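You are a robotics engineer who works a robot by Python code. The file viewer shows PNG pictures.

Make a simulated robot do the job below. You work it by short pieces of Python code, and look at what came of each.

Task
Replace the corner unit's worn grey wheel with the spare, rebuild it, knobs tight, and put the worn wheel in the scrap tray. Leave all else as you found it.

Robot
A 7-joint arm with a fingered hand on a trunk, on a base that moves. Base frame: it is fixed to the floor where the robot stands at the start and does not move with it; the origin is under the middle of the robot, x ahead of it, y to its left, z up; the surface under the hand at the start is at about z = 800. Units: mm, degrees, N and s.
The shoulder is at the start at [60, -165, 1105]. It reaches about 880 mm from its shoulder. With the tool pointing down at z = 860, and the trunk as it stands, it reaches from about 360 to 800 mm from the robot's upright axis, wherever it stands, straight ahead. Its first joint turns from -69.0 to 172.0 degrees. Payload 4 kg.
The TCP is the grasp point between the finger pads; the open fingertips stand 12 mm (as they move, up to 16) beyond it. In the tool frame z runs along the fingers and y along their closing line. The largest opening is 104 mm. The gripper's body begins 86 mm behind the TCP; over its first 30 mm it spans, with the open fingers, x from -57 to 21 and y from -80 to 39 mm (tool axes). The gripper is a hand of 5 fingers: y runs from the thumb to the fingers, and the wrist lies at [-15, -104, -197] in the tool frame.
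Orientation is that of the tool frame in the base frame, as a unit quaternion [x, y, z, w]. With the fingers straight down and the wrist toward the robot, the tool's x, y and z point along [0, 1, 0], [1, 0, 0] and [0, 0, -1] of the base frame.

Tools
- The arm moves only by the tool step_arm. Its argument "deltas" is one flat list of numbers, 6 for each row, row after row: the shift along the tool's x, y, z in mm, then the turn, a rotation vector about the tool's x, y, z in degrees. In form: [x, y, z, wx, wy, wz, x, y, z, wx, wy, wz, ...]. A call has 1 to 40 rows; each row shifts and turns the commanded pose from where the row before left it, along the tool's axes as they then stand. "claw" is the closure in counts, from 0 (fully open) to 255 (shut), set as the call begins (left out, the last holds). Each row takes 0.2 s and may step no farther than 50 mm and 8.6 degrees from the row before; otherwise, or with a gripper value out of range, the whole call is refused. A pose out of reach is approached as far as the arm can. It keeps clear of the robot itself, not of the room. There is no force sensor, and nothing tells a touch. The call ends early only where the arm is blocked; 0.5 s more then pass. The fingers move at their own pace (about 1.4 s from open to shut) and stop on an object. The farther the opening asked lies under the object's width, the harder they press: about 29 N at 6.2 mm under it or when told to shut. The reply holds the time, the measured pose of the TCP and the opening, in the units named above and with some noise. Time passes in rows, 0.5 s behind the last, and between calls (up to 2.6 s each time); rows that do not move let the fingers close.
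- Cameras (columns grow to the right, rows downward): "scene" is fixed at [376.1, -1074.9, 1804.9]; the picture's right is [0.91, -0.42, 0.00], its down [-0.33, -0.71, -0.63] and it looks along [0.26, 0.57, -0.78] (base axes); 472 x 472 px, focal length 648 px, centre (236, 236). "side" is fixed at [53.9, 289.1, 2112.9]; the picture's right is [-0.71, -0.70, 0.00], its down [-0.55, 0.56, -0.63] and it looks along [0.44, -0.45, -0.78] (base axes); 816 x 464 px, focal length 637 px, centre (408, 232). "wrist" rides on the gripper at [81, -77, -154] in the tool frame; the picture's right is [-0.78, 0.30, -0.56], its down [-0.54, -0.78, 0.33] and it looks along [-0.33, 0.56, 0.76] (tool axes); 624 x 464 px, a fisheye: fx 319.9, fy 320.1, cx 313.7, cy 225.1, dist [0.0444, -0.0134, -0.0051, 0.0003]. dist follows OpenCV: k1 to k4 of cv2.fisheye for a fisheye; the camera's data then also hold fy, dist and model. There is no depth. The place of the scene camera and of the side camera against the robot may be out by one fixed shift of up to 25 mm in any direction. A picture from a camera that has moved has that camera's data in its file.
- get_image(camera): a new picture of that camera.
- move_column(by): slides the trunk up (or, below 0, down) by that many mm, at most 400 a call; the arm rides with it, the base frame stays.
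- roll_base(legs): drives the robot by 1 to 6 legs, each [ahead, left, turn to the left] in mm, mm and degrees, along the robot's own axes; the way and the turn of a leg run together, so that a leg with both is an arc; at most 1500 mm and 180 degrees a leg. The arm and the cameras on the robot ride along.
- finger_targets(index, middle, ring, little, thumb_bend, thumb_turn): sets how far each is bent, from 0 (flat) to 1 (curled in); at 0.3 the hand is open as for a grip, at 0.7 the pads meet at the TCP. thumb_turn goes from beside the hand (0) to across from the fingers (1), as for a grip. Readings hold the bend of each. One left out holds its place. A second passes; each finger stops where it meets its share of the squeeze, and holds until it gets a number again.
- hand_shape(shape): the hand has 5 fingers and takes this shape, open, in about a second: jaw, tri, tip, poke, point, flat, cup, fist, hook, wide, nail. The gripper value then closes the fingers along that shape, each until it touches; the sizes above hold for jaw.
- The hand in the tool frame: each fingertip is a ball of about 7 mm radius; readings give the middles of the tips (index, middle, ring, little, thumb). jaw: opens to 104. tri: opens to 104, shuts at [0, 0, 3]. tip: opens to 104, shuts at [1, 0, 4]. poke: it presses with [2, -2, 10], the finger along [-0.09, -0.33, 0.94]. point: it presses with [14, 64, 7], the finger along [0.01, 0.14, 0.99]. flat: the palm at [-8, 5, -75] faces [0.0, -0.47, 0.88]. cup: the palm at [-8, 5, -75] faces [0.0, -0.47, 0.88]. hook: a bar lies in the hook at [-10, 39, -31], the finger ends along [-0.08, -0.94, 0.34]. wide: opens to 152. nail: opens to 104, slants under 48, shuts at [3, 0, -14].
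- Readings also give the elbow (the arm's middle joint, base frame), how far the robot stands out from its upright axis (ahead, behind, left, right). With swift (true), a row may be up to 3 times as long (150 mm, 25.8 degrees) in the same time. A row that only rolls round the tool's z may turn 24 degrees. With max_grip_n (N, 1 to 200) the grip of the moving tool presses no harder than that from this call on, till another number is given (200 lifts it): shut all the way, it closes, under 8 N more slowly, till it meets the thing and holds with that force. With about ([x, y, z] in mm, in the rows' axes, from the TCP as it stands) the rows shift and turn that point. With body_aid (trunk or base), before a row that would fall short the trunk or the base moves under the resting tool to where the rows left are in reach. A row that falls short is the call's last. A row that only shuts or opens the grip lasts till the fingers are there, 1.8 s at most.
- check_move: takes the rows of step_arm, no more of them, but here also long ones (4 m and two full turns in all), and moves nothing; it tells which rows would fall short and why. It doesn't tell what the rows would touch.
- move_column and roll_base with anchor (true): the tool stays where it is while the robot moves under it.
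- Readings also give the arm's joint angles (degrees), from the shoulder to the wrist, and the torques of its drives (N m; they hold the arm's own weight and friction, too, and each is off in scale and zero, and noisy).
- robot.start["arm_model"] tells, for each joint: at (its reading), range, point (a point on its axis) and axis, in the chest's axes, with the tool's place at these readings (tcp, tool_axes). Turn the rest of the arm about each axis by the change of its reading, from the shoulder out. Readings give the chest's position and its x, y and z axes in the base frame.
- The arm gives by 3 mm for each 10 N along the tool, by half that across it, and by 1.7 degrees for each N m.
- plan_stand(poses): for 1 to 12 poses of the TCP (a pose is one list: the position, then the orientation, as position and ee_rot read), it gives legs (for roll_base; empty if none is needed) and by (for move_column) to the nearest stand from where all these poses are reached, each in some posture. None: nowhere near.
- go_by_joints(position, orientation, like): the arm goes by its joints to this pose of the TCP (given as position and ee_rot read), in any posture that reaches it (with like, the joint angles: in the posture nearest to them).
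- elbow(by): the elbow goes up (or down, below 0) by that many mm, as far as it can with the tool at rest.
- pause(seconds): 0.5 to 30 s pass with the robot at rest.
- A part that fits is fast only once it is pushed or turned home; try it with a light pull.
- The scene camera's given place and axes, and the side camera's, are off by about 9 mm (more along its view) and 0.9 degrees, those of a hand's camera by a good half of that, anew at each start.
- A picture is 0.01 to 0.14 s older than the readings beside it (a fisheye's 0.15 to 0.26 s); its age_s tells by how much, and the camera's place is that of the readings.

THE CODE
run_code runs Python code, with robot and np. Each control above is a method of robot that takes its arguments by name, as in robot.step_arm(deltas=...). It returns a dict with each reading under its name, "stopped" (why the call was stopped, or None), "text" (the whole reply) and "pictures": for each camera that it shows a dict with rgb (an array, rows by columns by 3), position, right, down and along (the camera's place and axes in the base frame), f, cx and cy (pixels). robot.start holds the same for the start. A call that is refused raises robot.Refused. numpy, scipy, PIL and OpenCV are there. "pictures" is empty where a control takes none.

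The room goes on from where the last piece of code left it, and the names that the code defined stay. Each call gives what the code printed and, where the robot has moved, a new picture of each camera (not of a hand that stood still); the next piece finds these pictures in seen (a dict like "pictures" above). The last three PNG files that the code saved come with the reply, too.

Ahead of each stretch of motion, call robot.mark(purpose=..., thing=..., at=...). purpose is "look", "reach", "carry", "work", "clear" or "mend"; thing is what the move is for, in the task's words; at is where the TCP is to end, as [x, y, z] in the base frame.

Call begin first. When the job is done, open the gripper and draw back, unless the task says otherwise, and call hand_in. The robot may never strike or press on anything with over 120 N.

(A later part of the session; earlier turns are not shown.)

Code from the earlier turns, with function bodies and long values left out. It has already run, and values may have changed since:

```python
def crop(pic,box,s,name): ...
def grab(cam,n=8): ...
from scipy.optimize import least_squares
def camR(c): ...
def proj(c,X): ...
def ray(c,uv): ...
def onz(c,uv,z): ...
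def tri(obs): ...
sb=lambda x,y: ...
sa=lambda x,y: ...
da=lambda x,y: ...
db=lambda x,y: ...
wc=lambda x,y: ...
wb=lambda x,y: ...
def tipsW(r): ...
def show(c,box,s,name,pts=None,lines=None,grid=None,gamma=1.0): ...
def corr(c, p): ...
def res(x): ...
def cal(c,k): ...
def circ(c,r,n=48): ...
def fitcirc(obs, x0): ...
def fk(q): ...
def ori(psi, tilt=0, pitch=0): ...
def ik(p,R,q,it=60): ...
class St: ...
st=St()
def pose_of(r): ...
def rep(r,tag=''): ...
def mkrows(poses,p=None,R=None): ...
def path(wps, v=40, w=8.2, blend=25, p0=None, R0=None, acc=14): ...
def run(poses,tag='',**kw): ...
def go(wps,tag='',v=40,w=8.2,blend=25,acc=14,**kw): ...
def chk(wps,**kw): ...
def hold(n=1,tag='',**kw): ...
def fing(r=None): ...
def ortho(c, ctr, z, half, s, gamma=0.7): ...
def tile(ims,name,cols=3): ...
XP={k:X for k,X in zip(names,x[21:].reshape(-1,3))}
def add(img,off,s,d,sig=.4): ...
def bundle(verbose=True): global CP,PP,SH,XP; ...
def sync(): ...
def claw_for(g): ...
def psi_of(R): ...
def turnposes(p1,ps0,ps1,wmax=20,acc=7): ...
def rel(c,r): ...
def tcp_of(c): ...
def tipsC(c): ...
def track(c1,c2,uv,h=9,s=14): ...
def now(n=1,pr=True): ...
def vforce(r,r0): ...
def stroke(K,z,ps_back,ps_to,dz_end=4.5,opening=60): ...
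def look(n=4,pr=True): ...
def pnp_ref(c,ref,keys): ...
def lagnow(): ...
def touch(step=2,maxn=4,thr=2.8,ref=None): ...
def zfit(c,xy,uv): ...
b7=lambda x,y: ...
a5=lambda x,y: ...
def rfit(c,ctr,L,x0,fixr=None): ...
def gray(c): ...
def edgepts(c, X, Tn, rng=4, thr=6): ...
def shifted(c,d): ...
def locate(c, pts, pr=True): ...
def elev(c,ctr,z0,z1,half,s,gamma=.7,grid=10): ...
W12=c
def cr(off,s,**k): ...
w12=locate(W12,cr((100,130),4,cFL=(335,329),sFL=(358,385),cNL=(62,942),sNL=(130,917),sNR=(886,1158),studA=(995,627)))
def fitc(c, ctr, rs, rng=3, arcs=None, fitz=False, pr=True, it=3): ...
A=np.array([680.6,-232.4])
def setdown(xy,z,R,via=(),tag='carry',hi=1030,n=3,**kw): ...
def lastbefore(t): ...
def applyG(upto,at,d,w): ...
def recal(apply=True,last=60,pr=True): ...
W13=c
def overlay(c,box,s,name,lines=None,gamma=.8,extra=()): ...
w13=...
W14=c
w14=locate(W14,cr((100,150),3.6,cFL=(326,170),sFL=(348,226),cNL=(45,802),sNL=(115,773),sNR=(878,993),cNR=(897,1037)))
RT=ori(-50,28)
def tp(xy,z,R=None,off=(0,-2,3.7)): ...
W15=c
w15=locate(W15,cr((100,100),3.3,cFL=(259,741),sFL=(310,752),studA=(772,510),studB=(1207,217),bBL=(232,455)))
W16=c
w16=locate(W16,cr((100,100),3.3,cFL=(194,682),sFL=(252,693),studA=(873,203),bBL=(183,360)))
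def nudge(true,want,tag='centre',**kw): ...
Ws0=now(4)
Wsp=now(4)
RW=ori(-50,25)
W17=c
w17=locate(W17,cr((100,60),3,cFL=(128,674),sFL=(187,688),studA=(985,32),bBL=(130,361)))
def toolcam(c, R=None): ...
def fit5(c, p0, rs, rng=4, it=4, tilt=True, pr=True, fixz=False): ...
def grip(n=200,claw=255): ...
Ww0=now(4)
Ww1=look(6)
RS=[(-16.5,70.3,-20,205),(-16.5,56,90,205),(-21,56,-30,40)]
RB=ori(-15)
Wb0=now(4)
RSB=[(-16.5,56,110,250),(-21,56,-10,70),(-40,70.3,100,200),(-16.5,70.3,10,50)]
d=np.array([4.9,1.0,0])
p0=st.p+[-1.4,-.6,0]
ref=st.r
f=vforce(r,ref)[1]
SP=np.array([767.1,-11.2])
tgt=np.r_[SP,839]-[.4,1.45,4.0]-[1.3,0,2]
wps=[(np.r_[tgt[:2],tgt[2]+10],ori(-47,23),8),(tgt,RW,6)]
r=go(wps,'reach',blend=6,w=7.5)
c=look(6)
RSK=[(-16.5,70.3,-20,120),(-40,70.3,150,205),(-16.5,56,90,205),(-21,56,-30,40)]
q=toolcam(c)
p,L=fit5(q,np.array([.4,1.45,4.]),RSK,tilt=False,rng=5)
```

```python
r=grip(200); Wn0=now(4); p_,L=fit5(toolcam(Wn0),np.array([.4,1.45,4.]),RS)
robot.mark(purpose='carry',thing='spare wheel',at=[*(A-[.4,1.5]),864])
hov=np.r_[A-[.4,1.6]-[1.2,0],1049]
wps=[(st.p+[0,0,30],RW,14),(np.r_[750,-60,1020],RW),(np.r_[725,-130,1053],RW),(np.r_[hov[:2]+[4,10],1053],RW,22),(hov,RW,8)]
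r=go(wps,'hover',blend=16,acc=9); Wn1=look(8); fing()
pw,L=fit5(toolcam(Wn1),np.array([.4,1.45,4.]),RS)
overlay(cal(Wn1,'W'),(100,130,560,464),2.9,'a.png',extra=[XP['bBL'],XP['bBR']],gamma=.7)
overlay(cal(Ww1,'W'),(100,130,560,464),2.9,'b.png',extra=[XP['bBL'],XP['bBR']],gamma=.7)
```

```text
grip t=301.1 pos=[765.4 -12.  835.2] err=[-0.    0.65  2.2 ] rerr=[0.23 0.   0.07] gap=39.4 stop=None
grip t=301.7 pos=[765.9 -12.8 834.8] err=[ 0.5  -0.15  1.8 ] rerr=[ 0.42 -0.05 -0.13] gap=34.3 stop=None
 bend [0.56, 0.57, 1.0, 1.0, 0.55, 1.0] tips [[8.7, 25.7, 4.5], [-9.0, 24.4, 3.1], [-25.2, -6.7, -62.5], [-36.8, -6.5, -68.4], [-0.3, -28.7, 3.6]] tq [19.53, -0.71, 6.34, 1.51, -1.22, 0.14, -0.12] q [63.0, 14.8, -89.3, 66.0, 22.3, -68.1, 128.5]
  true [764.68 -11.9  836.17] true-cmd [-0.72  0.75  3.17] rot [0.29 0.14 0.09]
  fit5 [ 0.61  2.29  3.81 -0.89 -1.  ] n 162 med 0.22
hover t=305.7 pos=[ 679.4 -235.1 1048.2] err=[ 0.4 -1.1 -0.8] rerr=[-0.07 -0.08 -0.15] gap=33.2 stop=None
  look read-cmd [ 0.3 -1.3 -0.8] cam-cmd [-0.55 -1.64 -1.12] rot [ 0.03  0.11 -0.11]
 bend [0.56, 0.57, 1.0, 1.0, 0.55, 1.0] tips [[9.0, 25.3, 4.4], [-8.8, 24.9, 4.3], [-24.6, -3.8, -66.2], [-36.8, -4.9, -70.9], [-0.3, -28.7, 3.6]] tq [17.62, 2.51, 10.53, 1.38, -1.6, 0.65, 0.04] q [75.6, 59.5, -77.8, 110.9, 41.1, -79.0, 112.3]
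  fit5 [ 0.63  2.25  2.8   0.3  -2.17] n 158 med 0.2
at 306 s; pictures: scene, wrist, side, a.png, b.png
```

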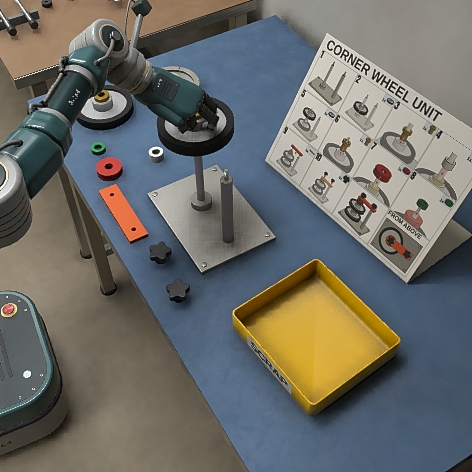

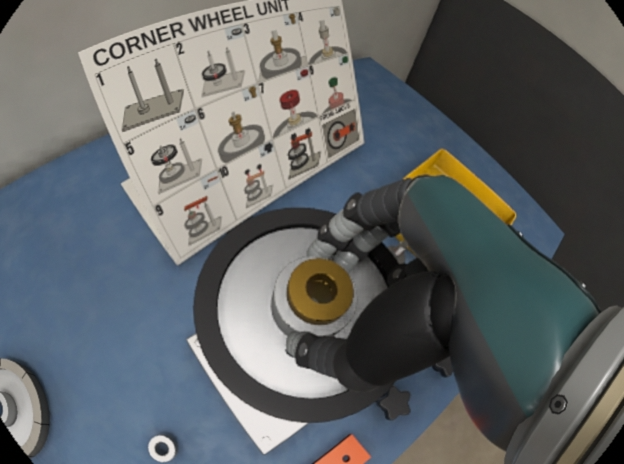

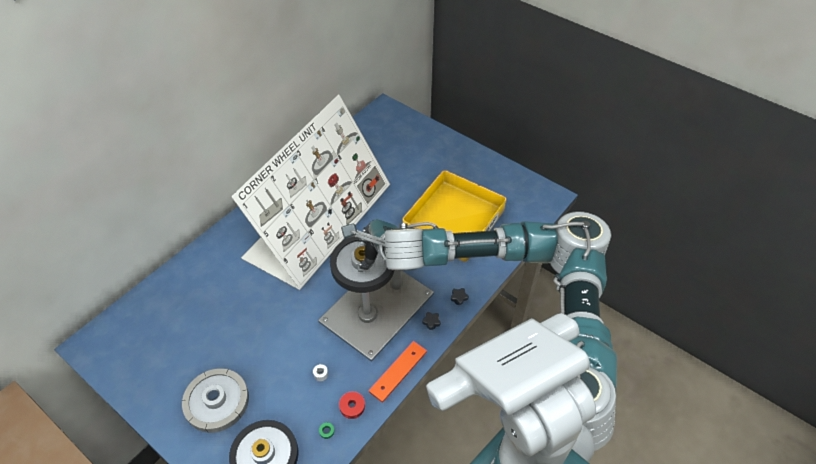

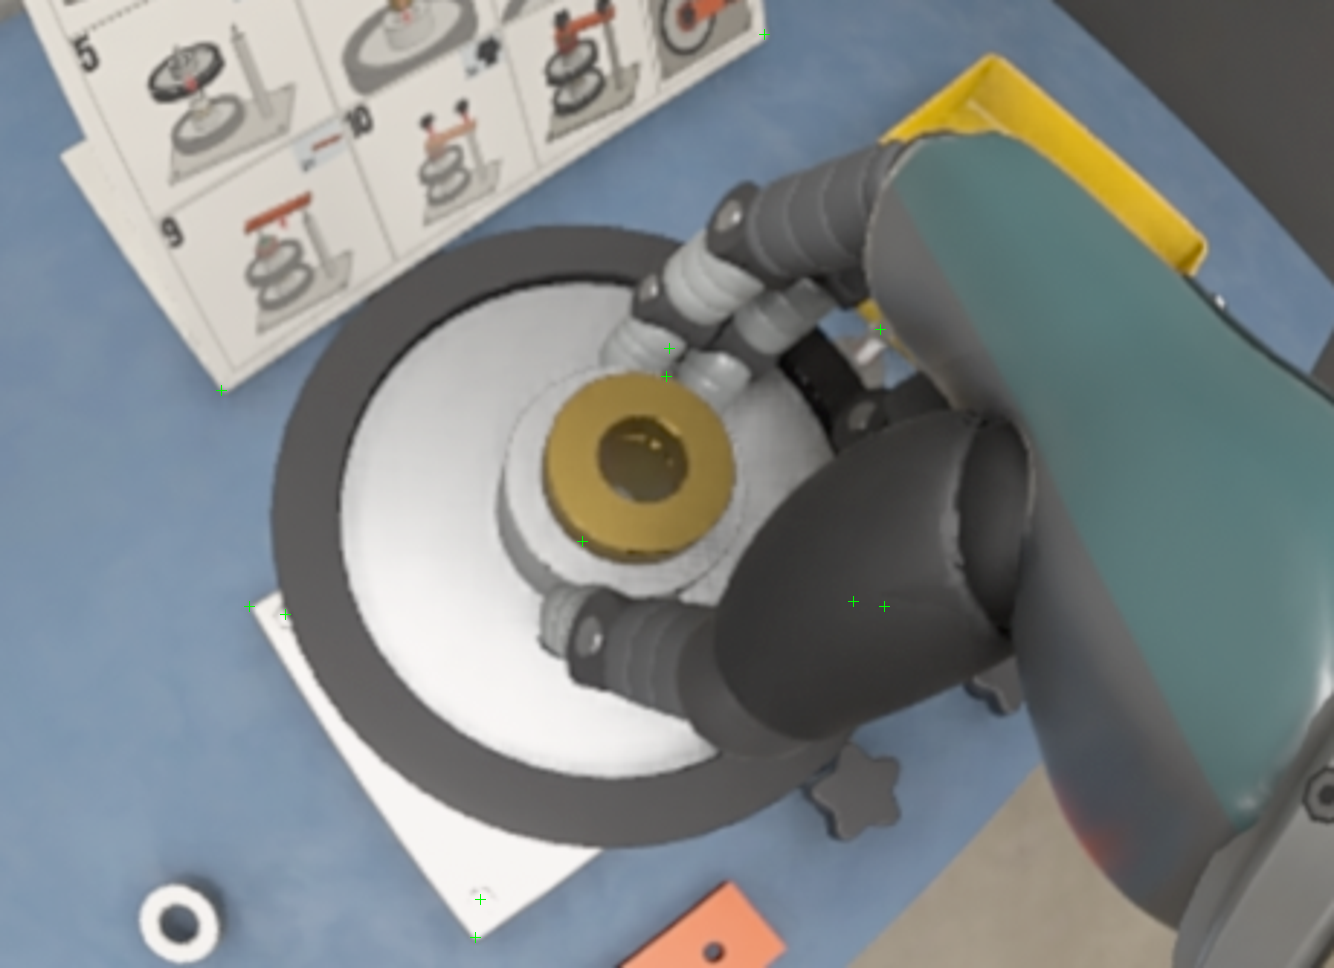

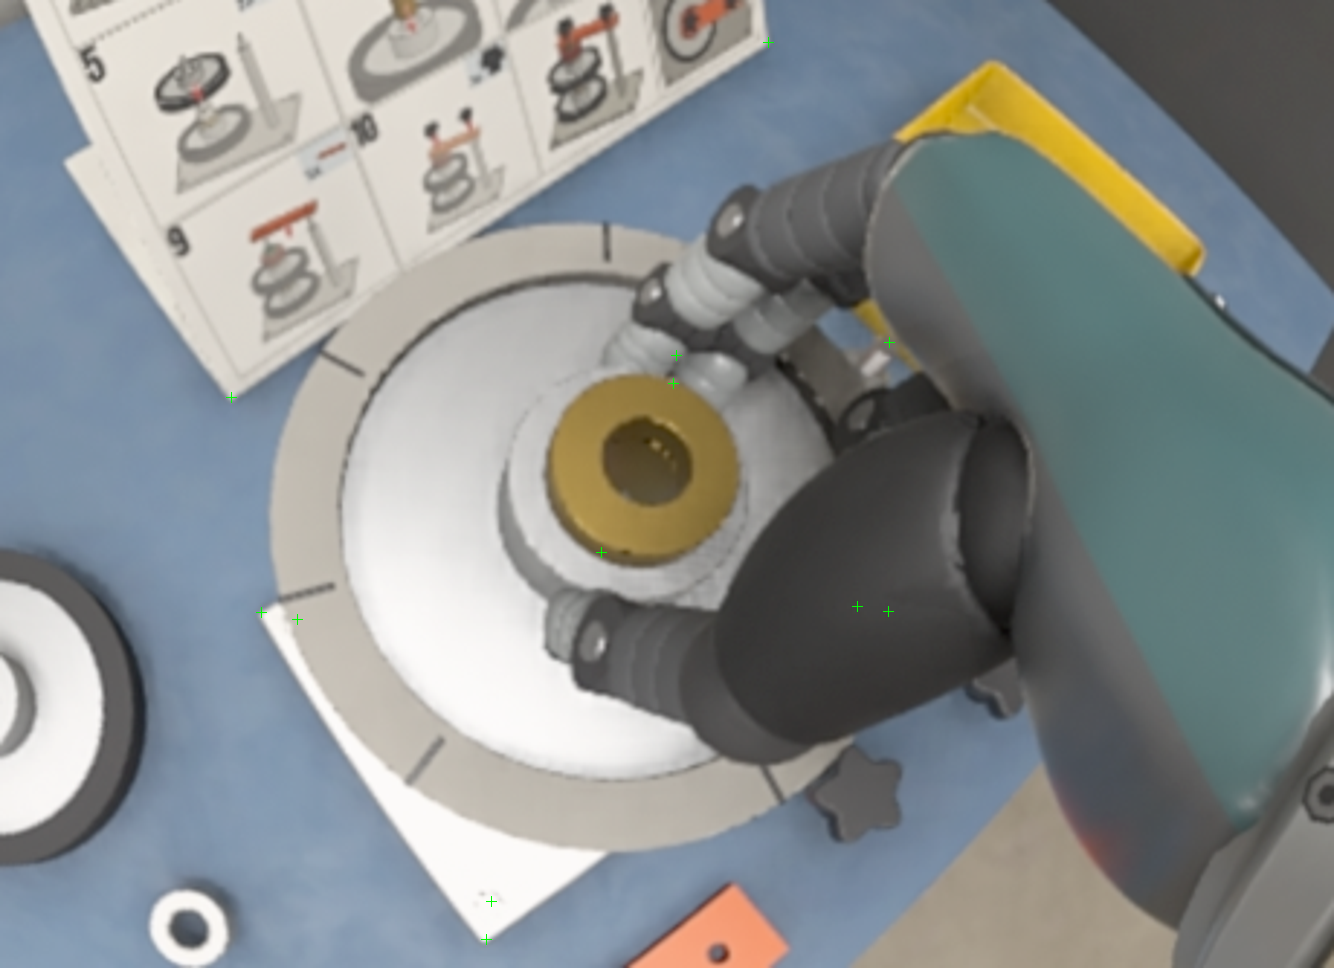

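```python
wn1=locate(Wn1,cr((100,130),2.9,cFL=(251,606),cNL=(478,938),bBL=(223,391),bBR=(765,36)))
ww1=locate(Ww1,cr((100,130),2.9,cFL=(262,612),cNL=(487,941),bBL=(232,398),bBR=(769,44)))
FL=[(0,17.7,-150,130),(0,8.6,0,360)]
for k in(Ww0,Ww1,Wn0,Wn1):
    q=toolcam(k); pw,_=fit5(q,np.array([.4,1.45,4.]),RS,tilt=False,pr=False); pf,_=fit5(q,np.array([.5,2,14.]),FL,tilt=False,fixz=True,pr=False,rng=3); print(pw[:3],pf[:3])
print(st.p)
```

```text
locate shift [0.42 0.61 0.33] res [ 0.2  0.3 -0.4 -0.   0.  -0.1  0.  -0.2] tcp [ 678.87 -235.03 1048.22]
  locate shift [ 0.58 -0.04 -0.15] res [ 0.1  0.5 -0.1 -0.2  0.1 -0.  -0.1 -0.3] tcp [ 682.8  -231.53 1052.76]
[0.38 1.5  3.81] [ 0.31  0.55 14.  ]
[1.2  2.27 4.72] [-0.24  1.23 14.  ]
[1.07 2.16 4.55] [ 0.74  1.31 14.  ]
[1.53 2.59 4.5 ] [ 0.49  1.74 14.  ]
[ 679. -234. 1049.]
at 306 s; pictures: none, as the robot has not moved
```

```python
def lower(z,v=10,tag='insert',d=(0,0),acc=5):
    ref=st.r; r=go([(np.r_[st.p[:2]+d,z],st.R,v)],tag,acc=acc); f=vforce(r,ref)[1]; print('   f',f); return f
lower(1013.5); c=look(8); Wn2=c
overlay(cal(c,'W'),(100,130,560,464),2.9,'a.png',extra=[XP['bBL'],XP['bBR']],gamma=.7)
show(cal(c,'W'),(280,250,360,330),10,'b.png',[XP['studA']],gamma=.6)
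```

```text
insert t=308.2 pos=[ 680.1 -232.6 1015.2] err=[1.1 1.4 1.7] rerr=[-0.07 -0.08 -0.15] gap=33.2 stop=None
   f [-1.53 -0.07  0.72]
  look read-cmd [1.1 1.5 1.7] cam-cmd [1.58 0.38 1.35] rot [-0.12 -0.02 -0.  ]
at 309 s; pictures: scene, wrist, side, a.png, b.png
```

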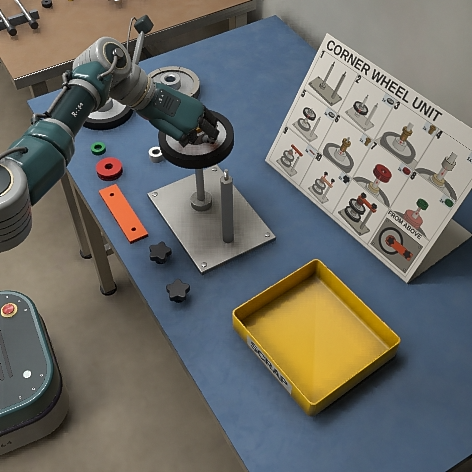

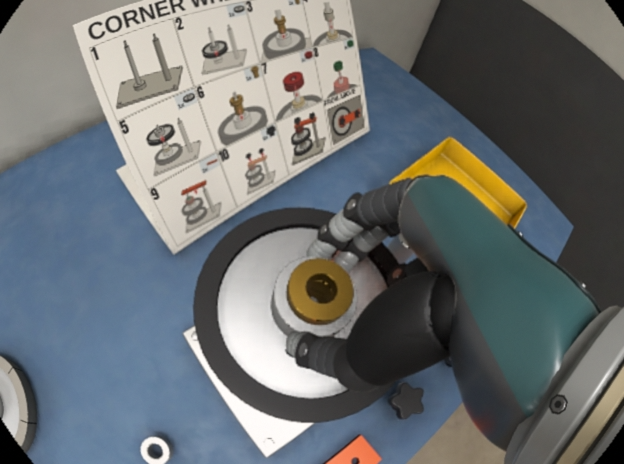

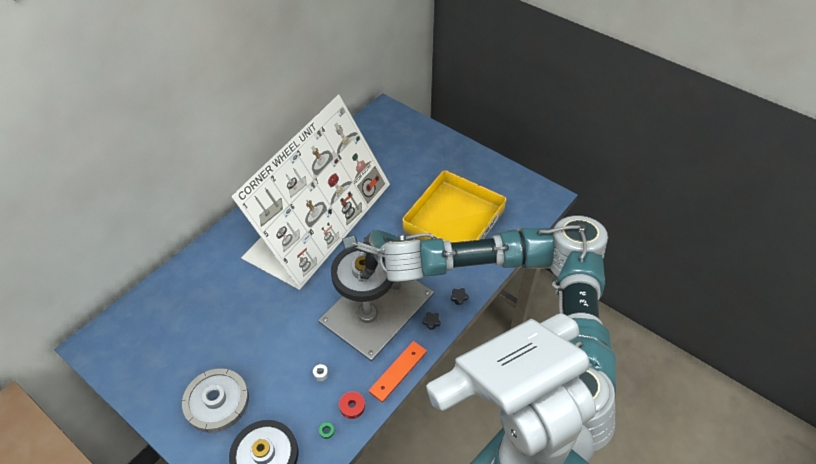

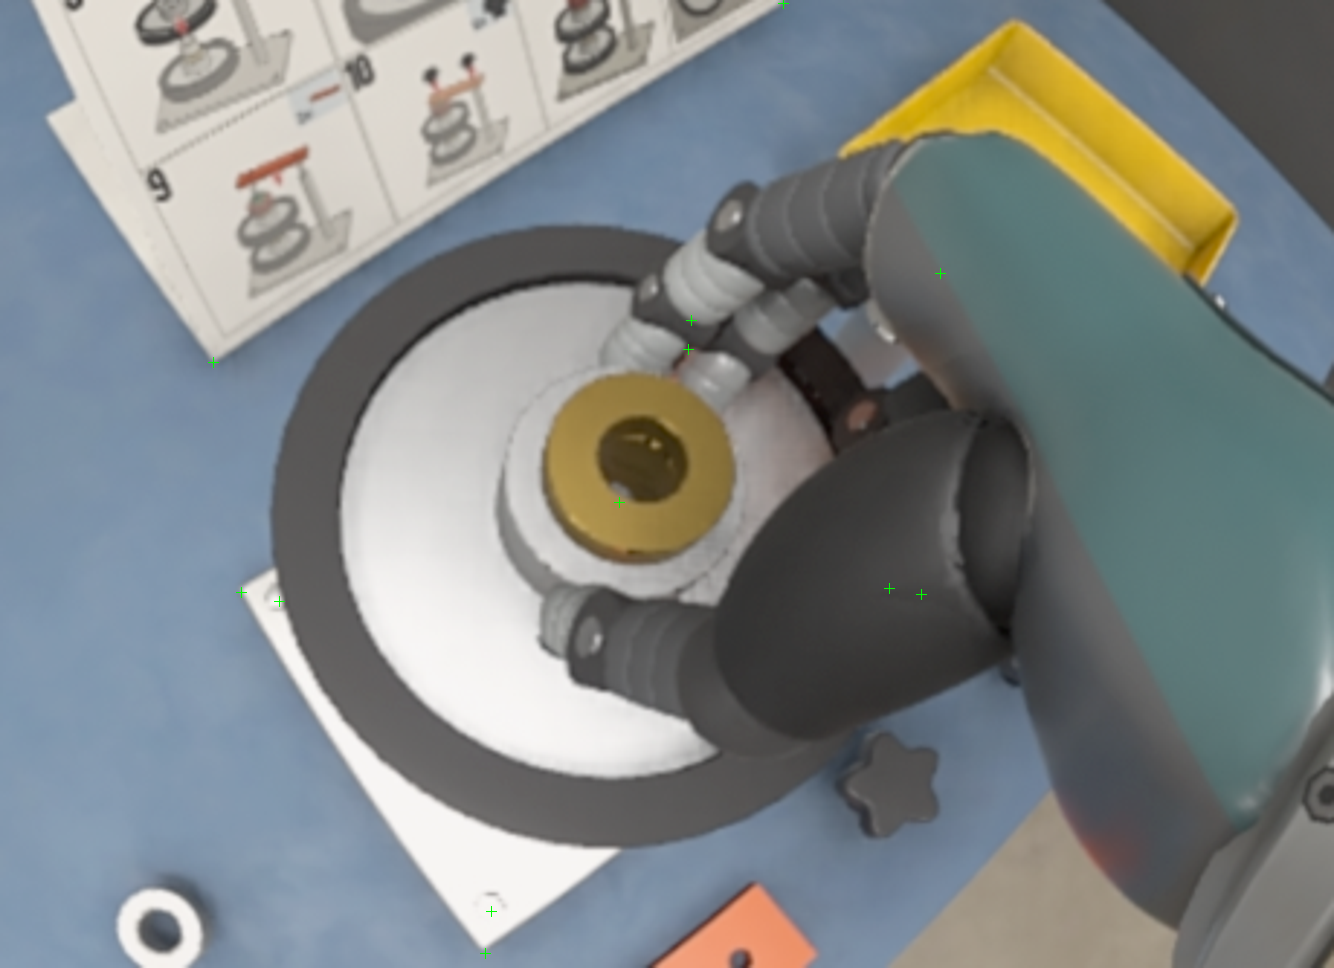

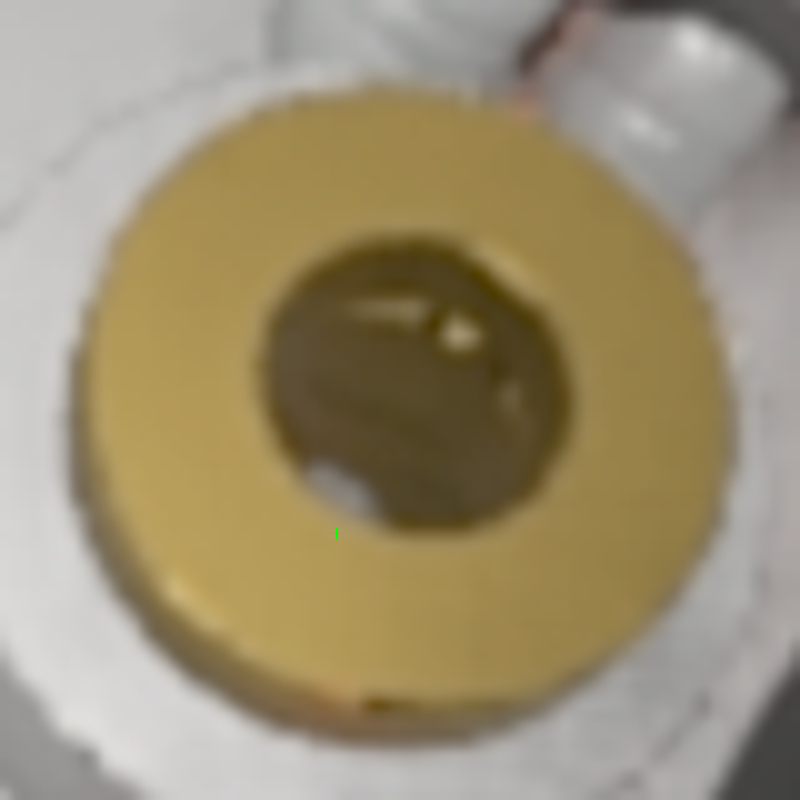

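```python
from scipy.ndimage import map_coordinates
LINES=[('cNL','cFL'),('cFL','cFR'),('cFR','cNR'),('cNR','cNL'),('bBR','bBL')]
LOFF=np.zeros((5,2))
def linemodel(off=None):
    off=LOFF if off is None else off; out=[]
    for i,(a,b) in enumerate(LINES):
        Pa,Pb=XP[a],XP[b]; t=(Pb-Pa)/np.linalg.norm(Pb-Pa); nout=np.cross([0,0,1],t); s=np.linspace(.04,.96,36)[:,None]
        out.append((Pa+(Pb-Pa)*s+nout*(off[i,0]*(1-s)+off[i,1]*s),np.tile(t,(36,1)),nout,s[:,0]))
    return out
def lineobs(w,rng=4):
    G=gray(w); E=[]
    for i,(X,Tn,nout,s) in enumerate(linemodel()):
        if i<4 and (w['position']-X[0])@nout>12: continue
        uv,n,ok=edgepts(w,X,Tn,rng); o=proj(w,X+nout)-proj(w,X); sg=np.sign((o*n).sum(1))[:,None]
        col=lambda P_:np.stack([map_coordinates(G[...,k],[P_[:,1]-.5,P_[:,0]-.5],order=1,mode='nearest') for k in range(3)],-1)
        co,ci=col(uv+n*sg*3),col(uv-n*sg*2.5)
        ok&=(co[:,2]>1.3*co[:,0])&(co[:,2]>1.1*co[:,1])&(ci[:,0]>=.97*ci[:,2])&(ci[:,0]<1.25*ci[:,2])&(ci.mean(1)>90)
        E.append((i,X[ok],uv[ok],n[ok],nout,s[ok]))
    return E
def autoloc(c,pts={},pr=True,prior=None):
    w=cal(c,'W'); p=np.zeros(3); L=[(XP[k],np.array(uv,float)) for k,uv in pts.items()]
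    for it in range(2):
        E=lineobs(shifted(w,p),4 if it==0 else 2); X=np.vstack([e[1] for e in E]);uv=np.vstack([e[2] for e in E]);n=np.vstack([e[3] for e in E])
        f=lambda q:np.r_[((proj(shifted(w,q),X)-uv)*n).sum(1)/.6,np.ravel([proj(shifted(w,q),Y)[0]-u for Y,u in L])/.3,q/1.5]
        s=least_squares(f,p,loss='soft_l1'); p=s.x
    q=shifted(w,p); q['tcp']=tcp_of(c)[0]+p; q['R']=tcp_of(c)[1]; sd=np.sqrt(np.diag(np.linalg.inv(s.jac.T@s.jac)))
    if pr: print('  autoloc shift',p,'tcp',q['tcp'],'sd',sd,[(e[0],len(e[1])) for e in E],'med',(np.median(np.abs(s.fun[:len(X)]))*.6).round(2))
    return q
known=[w12,w13,w14,w15,w16,w17,wn1,ww1]
for it in range(2):
    rows_=[[] for i in range(5)]
    for w in known:
        for i,X,uv,n,nout,s in lineobs(w):
            if len(X): rows_[i]+=list(zip(s,((uv-proj(w,X))*n).sum(1)/((proj(w,X+nout)-proj(w,X))*n).sum(1)))
    for i in range(5):
        a=np.array(rows_[i])
        if len(a)>10:
            s=least_squares(lambda o:np.r_[o[0]*(1-a[:,0])+o[1]*a[:,0]-a[:,1],(o[0]-o[1])*.5],[0,0],loss='soft_l1',f_scale=.5); LOFF[i]+=s.x; print(i,len(a),LOFF[i],np.median(np.abs(s.fun)).round(2))
for w,c_ in zip(known,[W12,W13,W14,W15,W16,W17,Wn1,Ww1]): print(w['tcp'],end=' '); autoloc(c_)
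print('now'); wn2=autoloc(Wn2); locate(Wn2,cr((100,130),2.9,cFL=(241,588),cNL=(484,948),bBL=(214,360),sNL=(489,906)));print(st.p)
```

```text
0 276 [0.84 0.14] 0.32
1 82 [ 0.22 -0.1 ] 0.17
2 25 [0.28 1.34] 0.43
3 166 [0.88 0.27] 0.21
4 202 [1.02 1.33] 0.35
0 276 [0.85 0.13] 0.32
1 82 [ 0.22 -0.12] 0.17
2 25 [0.09 1.39] 0.34
3 166 [0.89 0.26] 0.21
4 202 [1.01 1.33] 0.35
[ 678.78 -231.46  979.34]   autoloc shift [-0.11  1.26  0.4 ] tcp [ 678.61 -230.87  978.69] sd [0.1  0.1  0.27] [(0, 36), (1, 5), (2, 8), (3, 36), (4, 16)] med 0.12
[ 680.94 -232.65  963.75]   autoloc shift [-1.64 -0.57  0.48] tcp [ 680.6  -232.45  963.69] sd [0.09 0.09 0.28] [(0, 36), (1, 5), (2, 8), (3, 36), (4, 14)] med 0.13
[ 681.08 -233.45  936.19]   autoloc shift [-0.59  0.67 -0.07] tcp [ 681.   -233.1   936.37] sd [0.09 0.08 0.24] [(0, 36), (1, 5), (2, 8), (3, 35), (4, 11)] med 0.11
[ 680.54 -233.82  951.91]   autoloc shift [-0.13  0.15  0.44] tcp [ 680.85 -233.88  951.59] sd [0.11 0.1  0.25] [(0, 34), (1, 26), (2, 2), (3, 15), (4, 36)] med 0.07
[ 680.53 -236.68  894.39]   autoloc shift [-0.89  1.13  0.76] tcp [ 680.68 -236.71  894.29] sd [0.1  0.09 0.2 ] [(0, 31), (1, 18), (2, 0), (3, 15), (4, 36)] med 0.1
[ 678.6  -235.31  863.35]   autoloc shift [-0.8  -0.05 -0.73] tcp [ 678.52 -235.37  863.63] sd [0.09 0.08 0.17] [(0, 31), (1, 17), (2, 0), (3, 13), (4, 35)] med 0.1
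[ 678.87 -235.03 1048.22]   autoloc shift [1.23 0.26 1.07] tcp [ 679.68 -235.37 1048.95] sd [0.19 0.13 0.5 ] [(0, 36), (1, 1), (2, 0), (3, 9), (4, 29)] med 0.07
[ 682.8  -231.53 1052.76]   autoloc shift [ 0.78 -1.39 -0.73] tcp [ 683.01 -232.89 1052.18] sd [0.19 0.13 0.51] [(0, 36), (1, 1), (2, 0), (3, 10), (4, 24)] med 0.03
now
  autoloc shift [-1.75  0.4   0.19] tcp [ 678.83 -233.22 1015.04] sd [0.18 0.12 0.4 ] [(0, 36), (1, 2), (2, 0), (3, 9), (4, 36)] med 0.05
  locate shift [-2.01  0.55  1.25] res [-0.   0.2 -0.1 -0.1 -0.1 -0.2  0.3  0.1] tcp [ 678.57 -233.07 1016.1 ]
[ 679.  -234.  1013.5]
at 309 s; pictures: none, as the robot has not moved
```

```python
ref=st.r; p0=st.p+[.2,-1.7,0]
r=run([(p0+[0,0,-z],RW) for z in(1,3.5,6.5,9.5,12.5)],'insert'); print(vforce(r,ref)[1]); c=look(6); w=autoloc(c)
tile([show(cal(k,'W'),(260,230,380,350),6,'b.png',gamma=.6) for k in(Wn2,c)],'b.png')
```

```text
insert t=310.0 pos=[ 679.3 -236.2 1001.7] err=[ 0.1 -0.5  0.7] rerr=[-0.07 -0.08 -0.15] gap=33.2 stop=None
[-0.13 -0.53  0.12]
  look read-cmd [ 0.2 -0.5  0.8] cam-cmd [-0.77 -0.36  1.48] rot [-0.07 -0.    0.01]
  autoloc shift [0.22 1.26 0.37] tcp [ 678.65 -234.8  1002.85] sd [0.17 0.11 0.38] [(0, 36), (1, 2), (2, 0), (3, 9), (4, 36)] med 0.04
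at 311 s; pictures: scene, wrist, side, b.png
```

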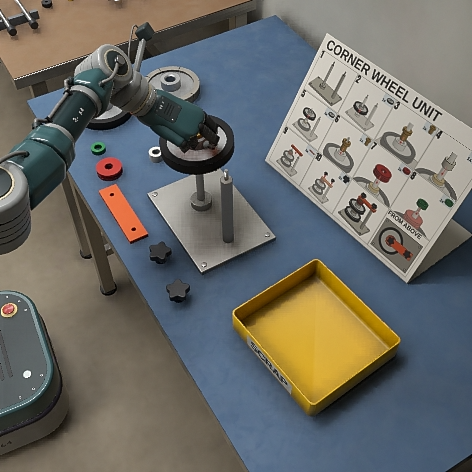

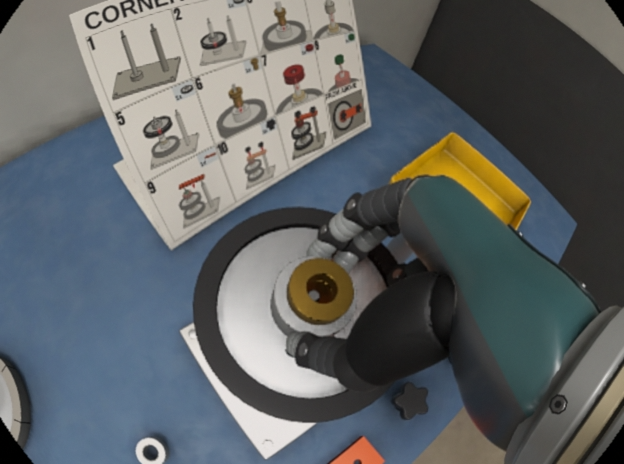

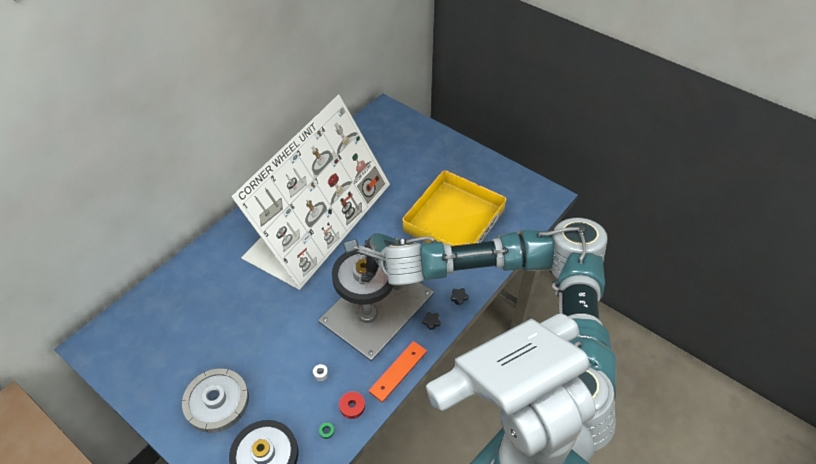

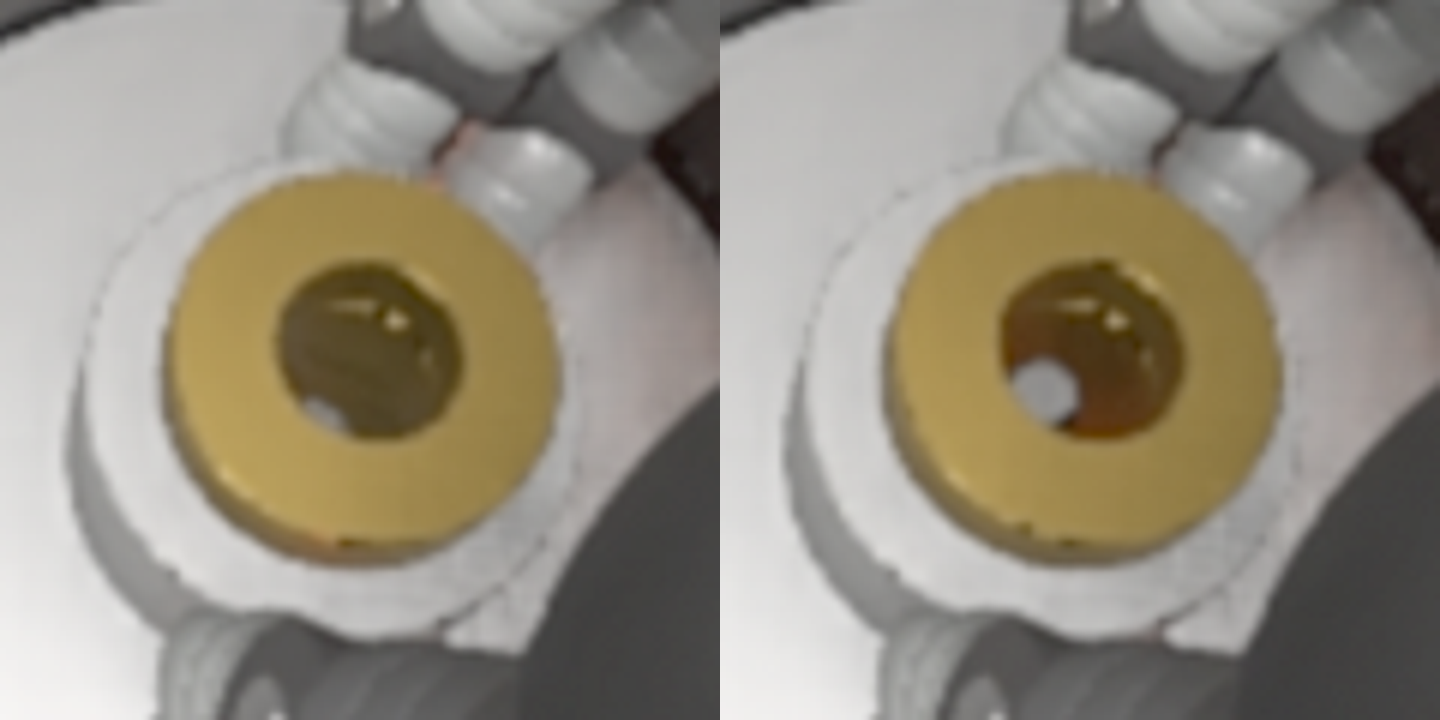

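```python
ref0=st.r
f=lower(955,v=12,d=(.7,.3))
if f[2]>-6:
    f=lower(866,v=16)
    c=now(3); touch(2,4,thr=4)
c=look(6); w=autoloc(c); fing()
fit5(w,np.r_[A,868],RS,tilt=False)
show(w,(170,180,430,440),3.5,'a.png',gamma=.7,lines=[circ(np.r_[A,878],17.5),circ(np.r_[A,851.5],70.3)])
```

```text
insert t=312.1 pos=[ 680.2 -235.7  957.6] err=[ 0.3 -0.3  2.6] rerr=[ 0.04 -0.04 -0.12] gap=33.0 stop=None
   f [ 0.52 -0.35  0.32]
insert t=314.4 pos=[ 679.3 -235.4  867.6] err=[-0.6 -0.   1.6] rerr=[ 0.04 -0.04 -0.12] gap=33.0 stop=None
   f [-4.59  0.33  3.4 ]
  true [ 679.52 -235.44  868.17] true-cmd [-0.38 -0.04  2.17] rot [-0.06 -0.01 -0.01]
touch t=314.9 pos=[ 679.8 -234.4  865.2] err=[-0.1  1.   1.2] rerr=[ 0.04 -0.04 -0.12] gap=33.0 stop=None
   f [-0.21  0.09 -0.42]
touch t=316.1 pos=[ 681.1 -234.6  863.6] err=[1.2 0.8 1.6] rerr=[ 0.04 -0.04 -0.12] gap=33.0 stop=None
   f [-1.77 -0.01 -2.57]
touch t=316.5 pos=[ 681.  -234.7  863.3] err=[1.1 0.7 3.3] rerr=[ 0.02 -0.08  0.02] gap=33.0 stop=None
   f [-0.01  0.22 -7.13]
  look read-cmd [0.9 0.6 3.2] cam-cmd [0.4  0.19 4.66] rot [-0.01  0.06  0.07]
  autoloc shift [-0.16  0.44  0.5 ] tcp [ 680.14 -234.78  865.16] sd [0.1  0.08 0.18] [(0, 31), (1, 16), (2, 0), (3, 11), (4, 36)] med 0.09
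 bend [0.56, 0.57, 1.0, 1.0, 0.55, 1.0] tips [[9.0, 25.3, 4.4], [-9.1, 23.9, 3.8], [-24.6, -3.8, -66.2], [-36.8, -4.9, -70.9], [0.3, -29.4, 3.2]] tq [12.79, 5.56, 6.25, 2.96, -0.39, 0.03, -0.18] q [58.5, 53.2, -85.6, 98.0, 21.3, -62.4, 125.0]
  fit5 [ 681.68 -232.1   869.08   -0.     -0.  ] n 162 med 0.22
at 317 s; pictures: scene, wrist, side, a.png
```

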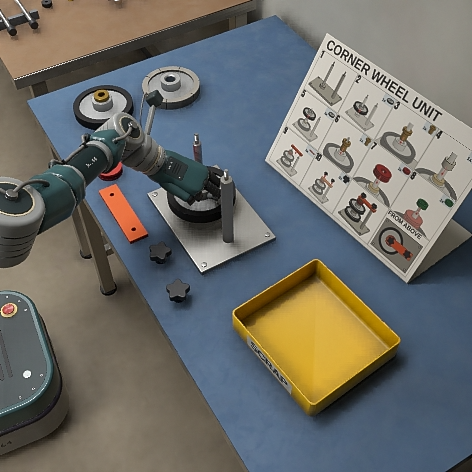

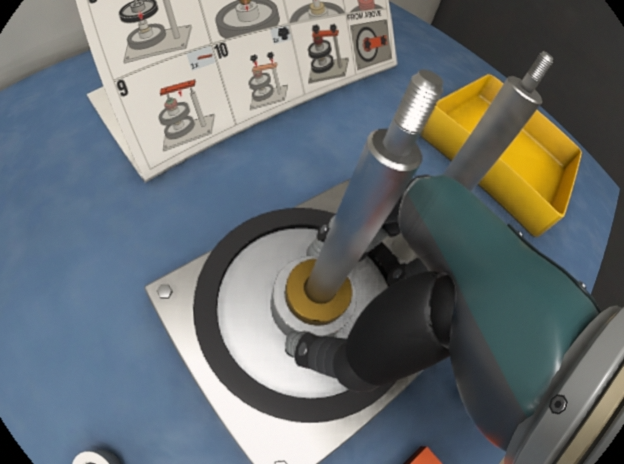

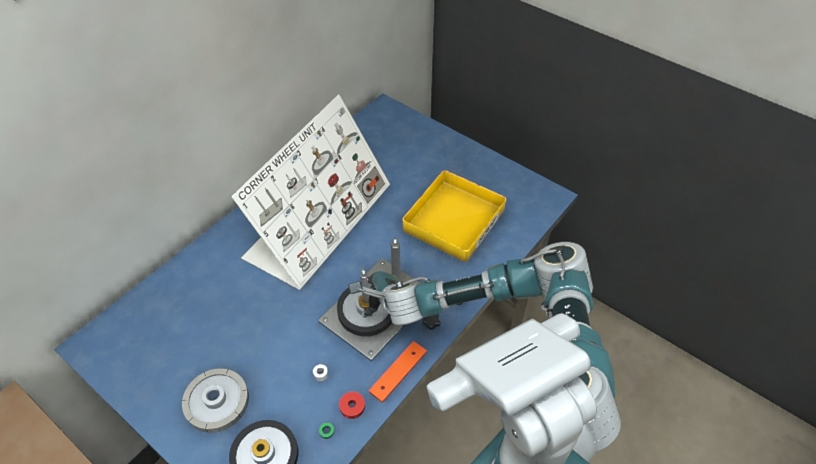

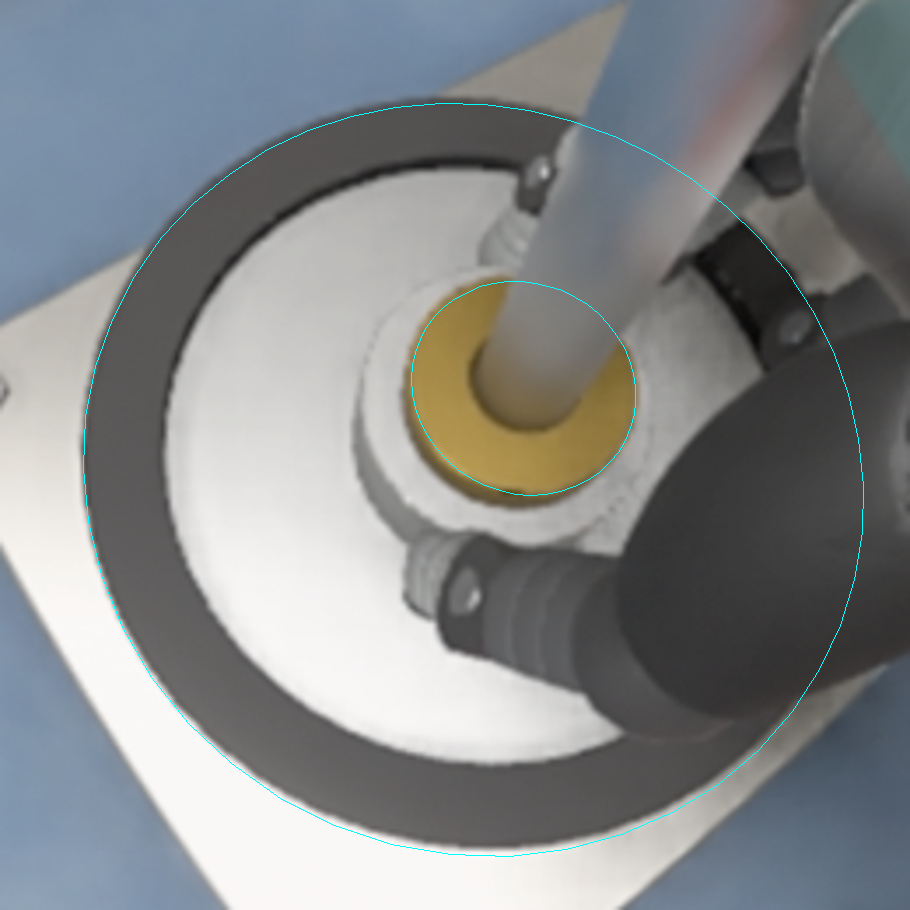

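```python
robot.mark(purpose='clear',thing='spare wheel',at=[680,-235,1030])
r=run([(st.p+[0,0,1.5],RW)]+[(st.p+[0,0,2],RW)]*3,'open',claw=claw_for(66))
ps_,L=fit5(cal(Wsp,'W'),np.r_[645.3,-54.6,820.7],[(0,15.8),(0,9)],tilt=False,fixz=True)
SPC=ps_[:2]; tgt=np.r_[SPC-[.05,2.65],816.3]-[.8,-.3,2.6]
robot.mark(purpose='reach',thing='spacer between the wheels',at=list(tgt))
wps=[(st.p+[0,0,60],RW,22),(np.r_[st.p[:2],1032],RW),(np.r_[655,-120,1030],RT),(np.r_[tgt[:2],980],RT),(tgt+[0,0,35],RT),(tgt+[0,0,1.5],RT,12)]
r=go(wps,'reach',blend=18); c=look(6); fing()
SR=[(0,15.8),(0,9)]
pS0,_=fit5(toolcam(Ws0),np.array([0,2.5,5.]),[(0,15.8,40,260)],tilt=False,fixz=True)
q=toolcam(c); pS,L=fit5(q,np.array([0,2.6,820.7-(st.t[2]+st.r['position'][2])/2]),SR,tilt=False,fixz=True)
tile([show(Ws0,(240,200,400,380),4,'a.png'),show(q,(240,200,400,380),4,'a.png',lines=L)],'a.png')
```

```text
open t=319.0 pos=[ 680.7 -235.9  863.3] err=[ 0.8 -0.5  1.3] rerr=[ 0.02 -0.08  0.02] gap=65.9 stop=None
  fit5 [647.14 -54.52 820.7   -0.    -0.  ] n 115 med 0.41
reach t=323.1 pos=[647.7 -58.4 816.7] err=[ 1.41 -1.53  1.5 ] rerr=[-0.14 -0.12 -0.15] gap=66.0 stop=None
  look read-cmd [ 1.21 -1.63  1.6 ] cam-cmd [ 0.93 -0.51  3.42] rot [-0.24  0.03 -0.08]
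 bend [0.45, 0.44, 0.95, 0.96, 0.45, 0.99] tips [[9.1, 40.6, 3.9], [-8.1, 39.9, 4.7], [-24.7, -7.1, -55.4], [-36.6, -7.7, -61.9], [-0.5, -40.5, 3.0]] tq [15.09, 1.81, 6.35, 3.41, -0.79, -0.07, -0.18] q [56.2, 31.4, -93.4, 96.3, 11.2, -77.9, 142.5]
  fit5 [ 0.79  1.71  5.   -0.    0.  ] n 51 med 0.34
  fit5 [-0.02  3.98  2.99 -0.   -0.  ] n 118 med 0.51
at 324 s; pictures: scene, wrist, side, a.png
```

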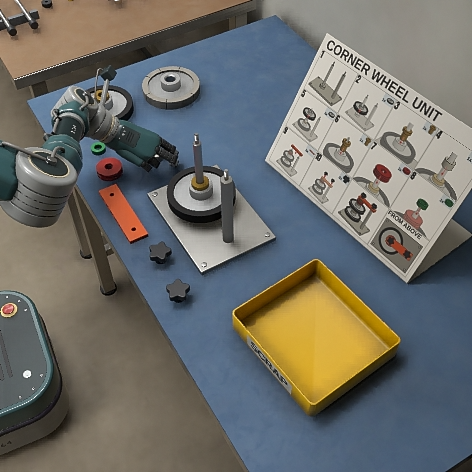

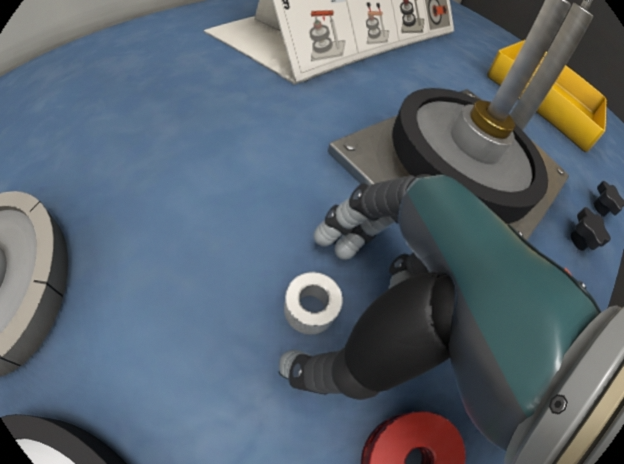

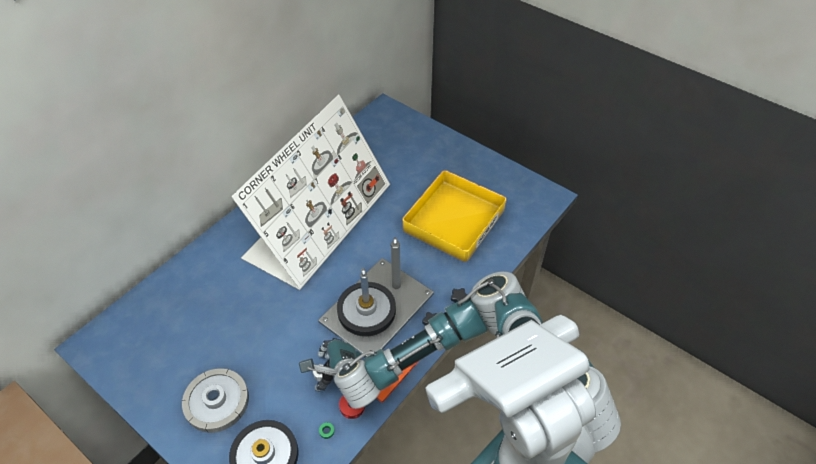

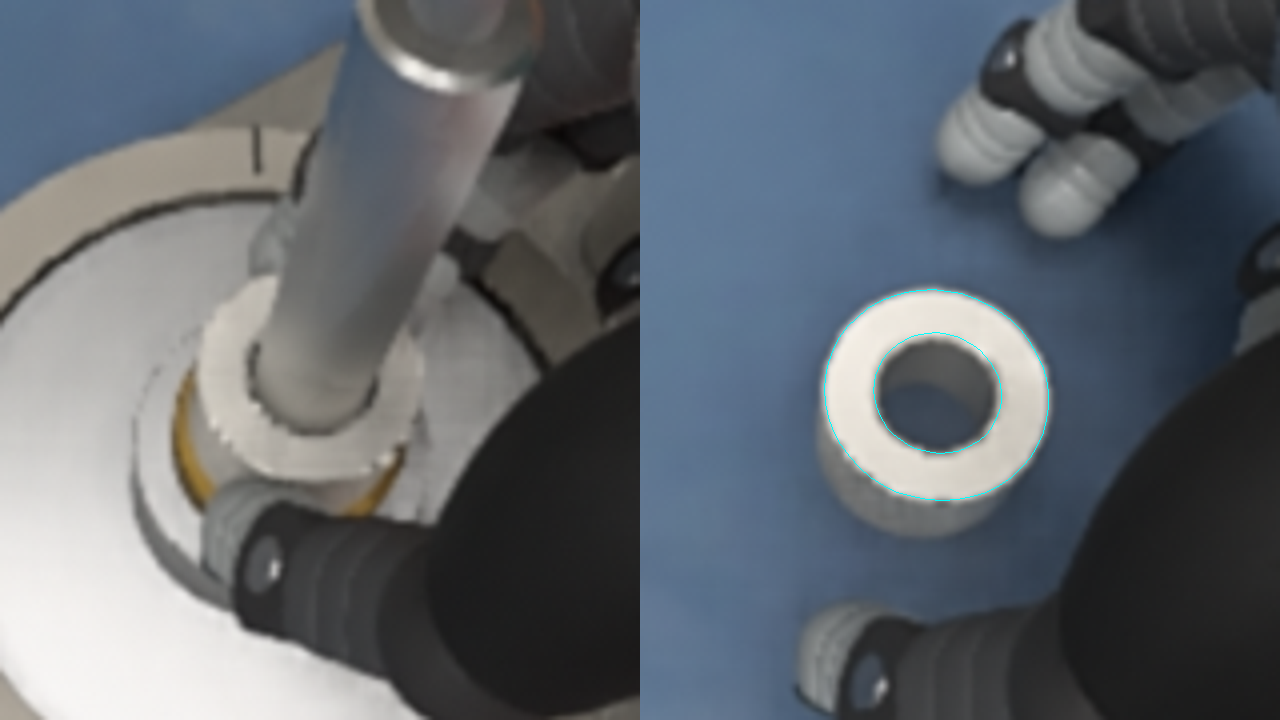

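```python
r=run([(st.p+[-.5,1.8,-1.6],RW)],'centre',claw=claw_for(50)); r=grip(8); Ws2=now(4)
robot.mark(purpose='carry',thing='spacer between the wheels',at=[680,-234,893])
hov=np.r_[A-[.6,1.8],1025]
wps=[(st.p+[0,0,30],RW,16),(np.r_[650,-70,1000],RW),(np.r_[665,-150,1030],RW),(np.r_[hov[:2]+[-1,8],1030],RW,22),(hov+[0,0,-1],RW,8)]
r=go(wps,'hover',blend=16,acc=10); Ws3=look(8); fing(); w=autoloc(Ws3)
tile([show(k,(260,240,380,360),6,'a.png') for k in(Ws2,Ws3)],'a.png')
```

```text
centre t=324.3 pos=[645.8 -56.1 815.7] err=[ 0.01 -1.03  2.1 ] rerr=[-0.13 -0.23 -0.18] gap=54.8 stop=None
grip t=325.3 pos=[645.7 -56.4 815.3] err=[-0.09 -1.33  1.7 ] rerr=[-0.04 -0.07 -0.25] gap=33.1 stop=None
 bend [0.58, 0.58, 1.0, 1.0, 0.58, 1.0] tips [[9.5, 22.8, 4.2], [-8.8, 23.3, 3.3], [-25.2, -7.0, -62.1], [-35.6, -6.6, -68.6], [0.0, -17.5, 1.1]] tq [13.69, 0.41, 5.25, 3.19, -0.24, 0.09, -0.16] q [56.9, 30.1, -93.2, 95.2, 13.9, -79.5, 140.0]
  true [645.21 -56.08 816.87] true-cmd [-0.59 -1.02  3.27] rot [-0.02  0.06 -0.11]
hover t=329.4 pos=[ 680.4 -235.1 1024.3] err=[ 0.4 -0.9  0.3] rerr=[ 0.09  0.21 -0.19] gap=28.6 stop=None
  look read-cmd [ 0.4 -0.9  0.3] cam-cmd [-0.2  -1.24  1.61] rot [ 0.12  0.08 -0.07]
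 bend [0.58, 0.59, 1.0, 1.0, 0.6, 1.0] tips [[7.0, 21.9, 3.7], [-9.0, 20.5, 2.2], [-25.3, -4.1, -64.7], [-37.6, -6.2, -70.7], [1.3, -19.1, 3.4]] tq [14.13, 2.83, 7.96, 1.52, -0.8, 0.27, -0.12] q [73.1, 59.1, -79.1, 109.9, 38.4, -76.6, 114.2]
  autoloc shift [-0.55  0.92 -1.06] tcp [ 679.25 -234.52 1024.55] sd [0.12 0.12 0.33] [(0, 36), (1, 19), (2, 2), (3, 22), (4, 36)] med 0.09
at 330 s; pictures: scene, wrist, side, a.png
```

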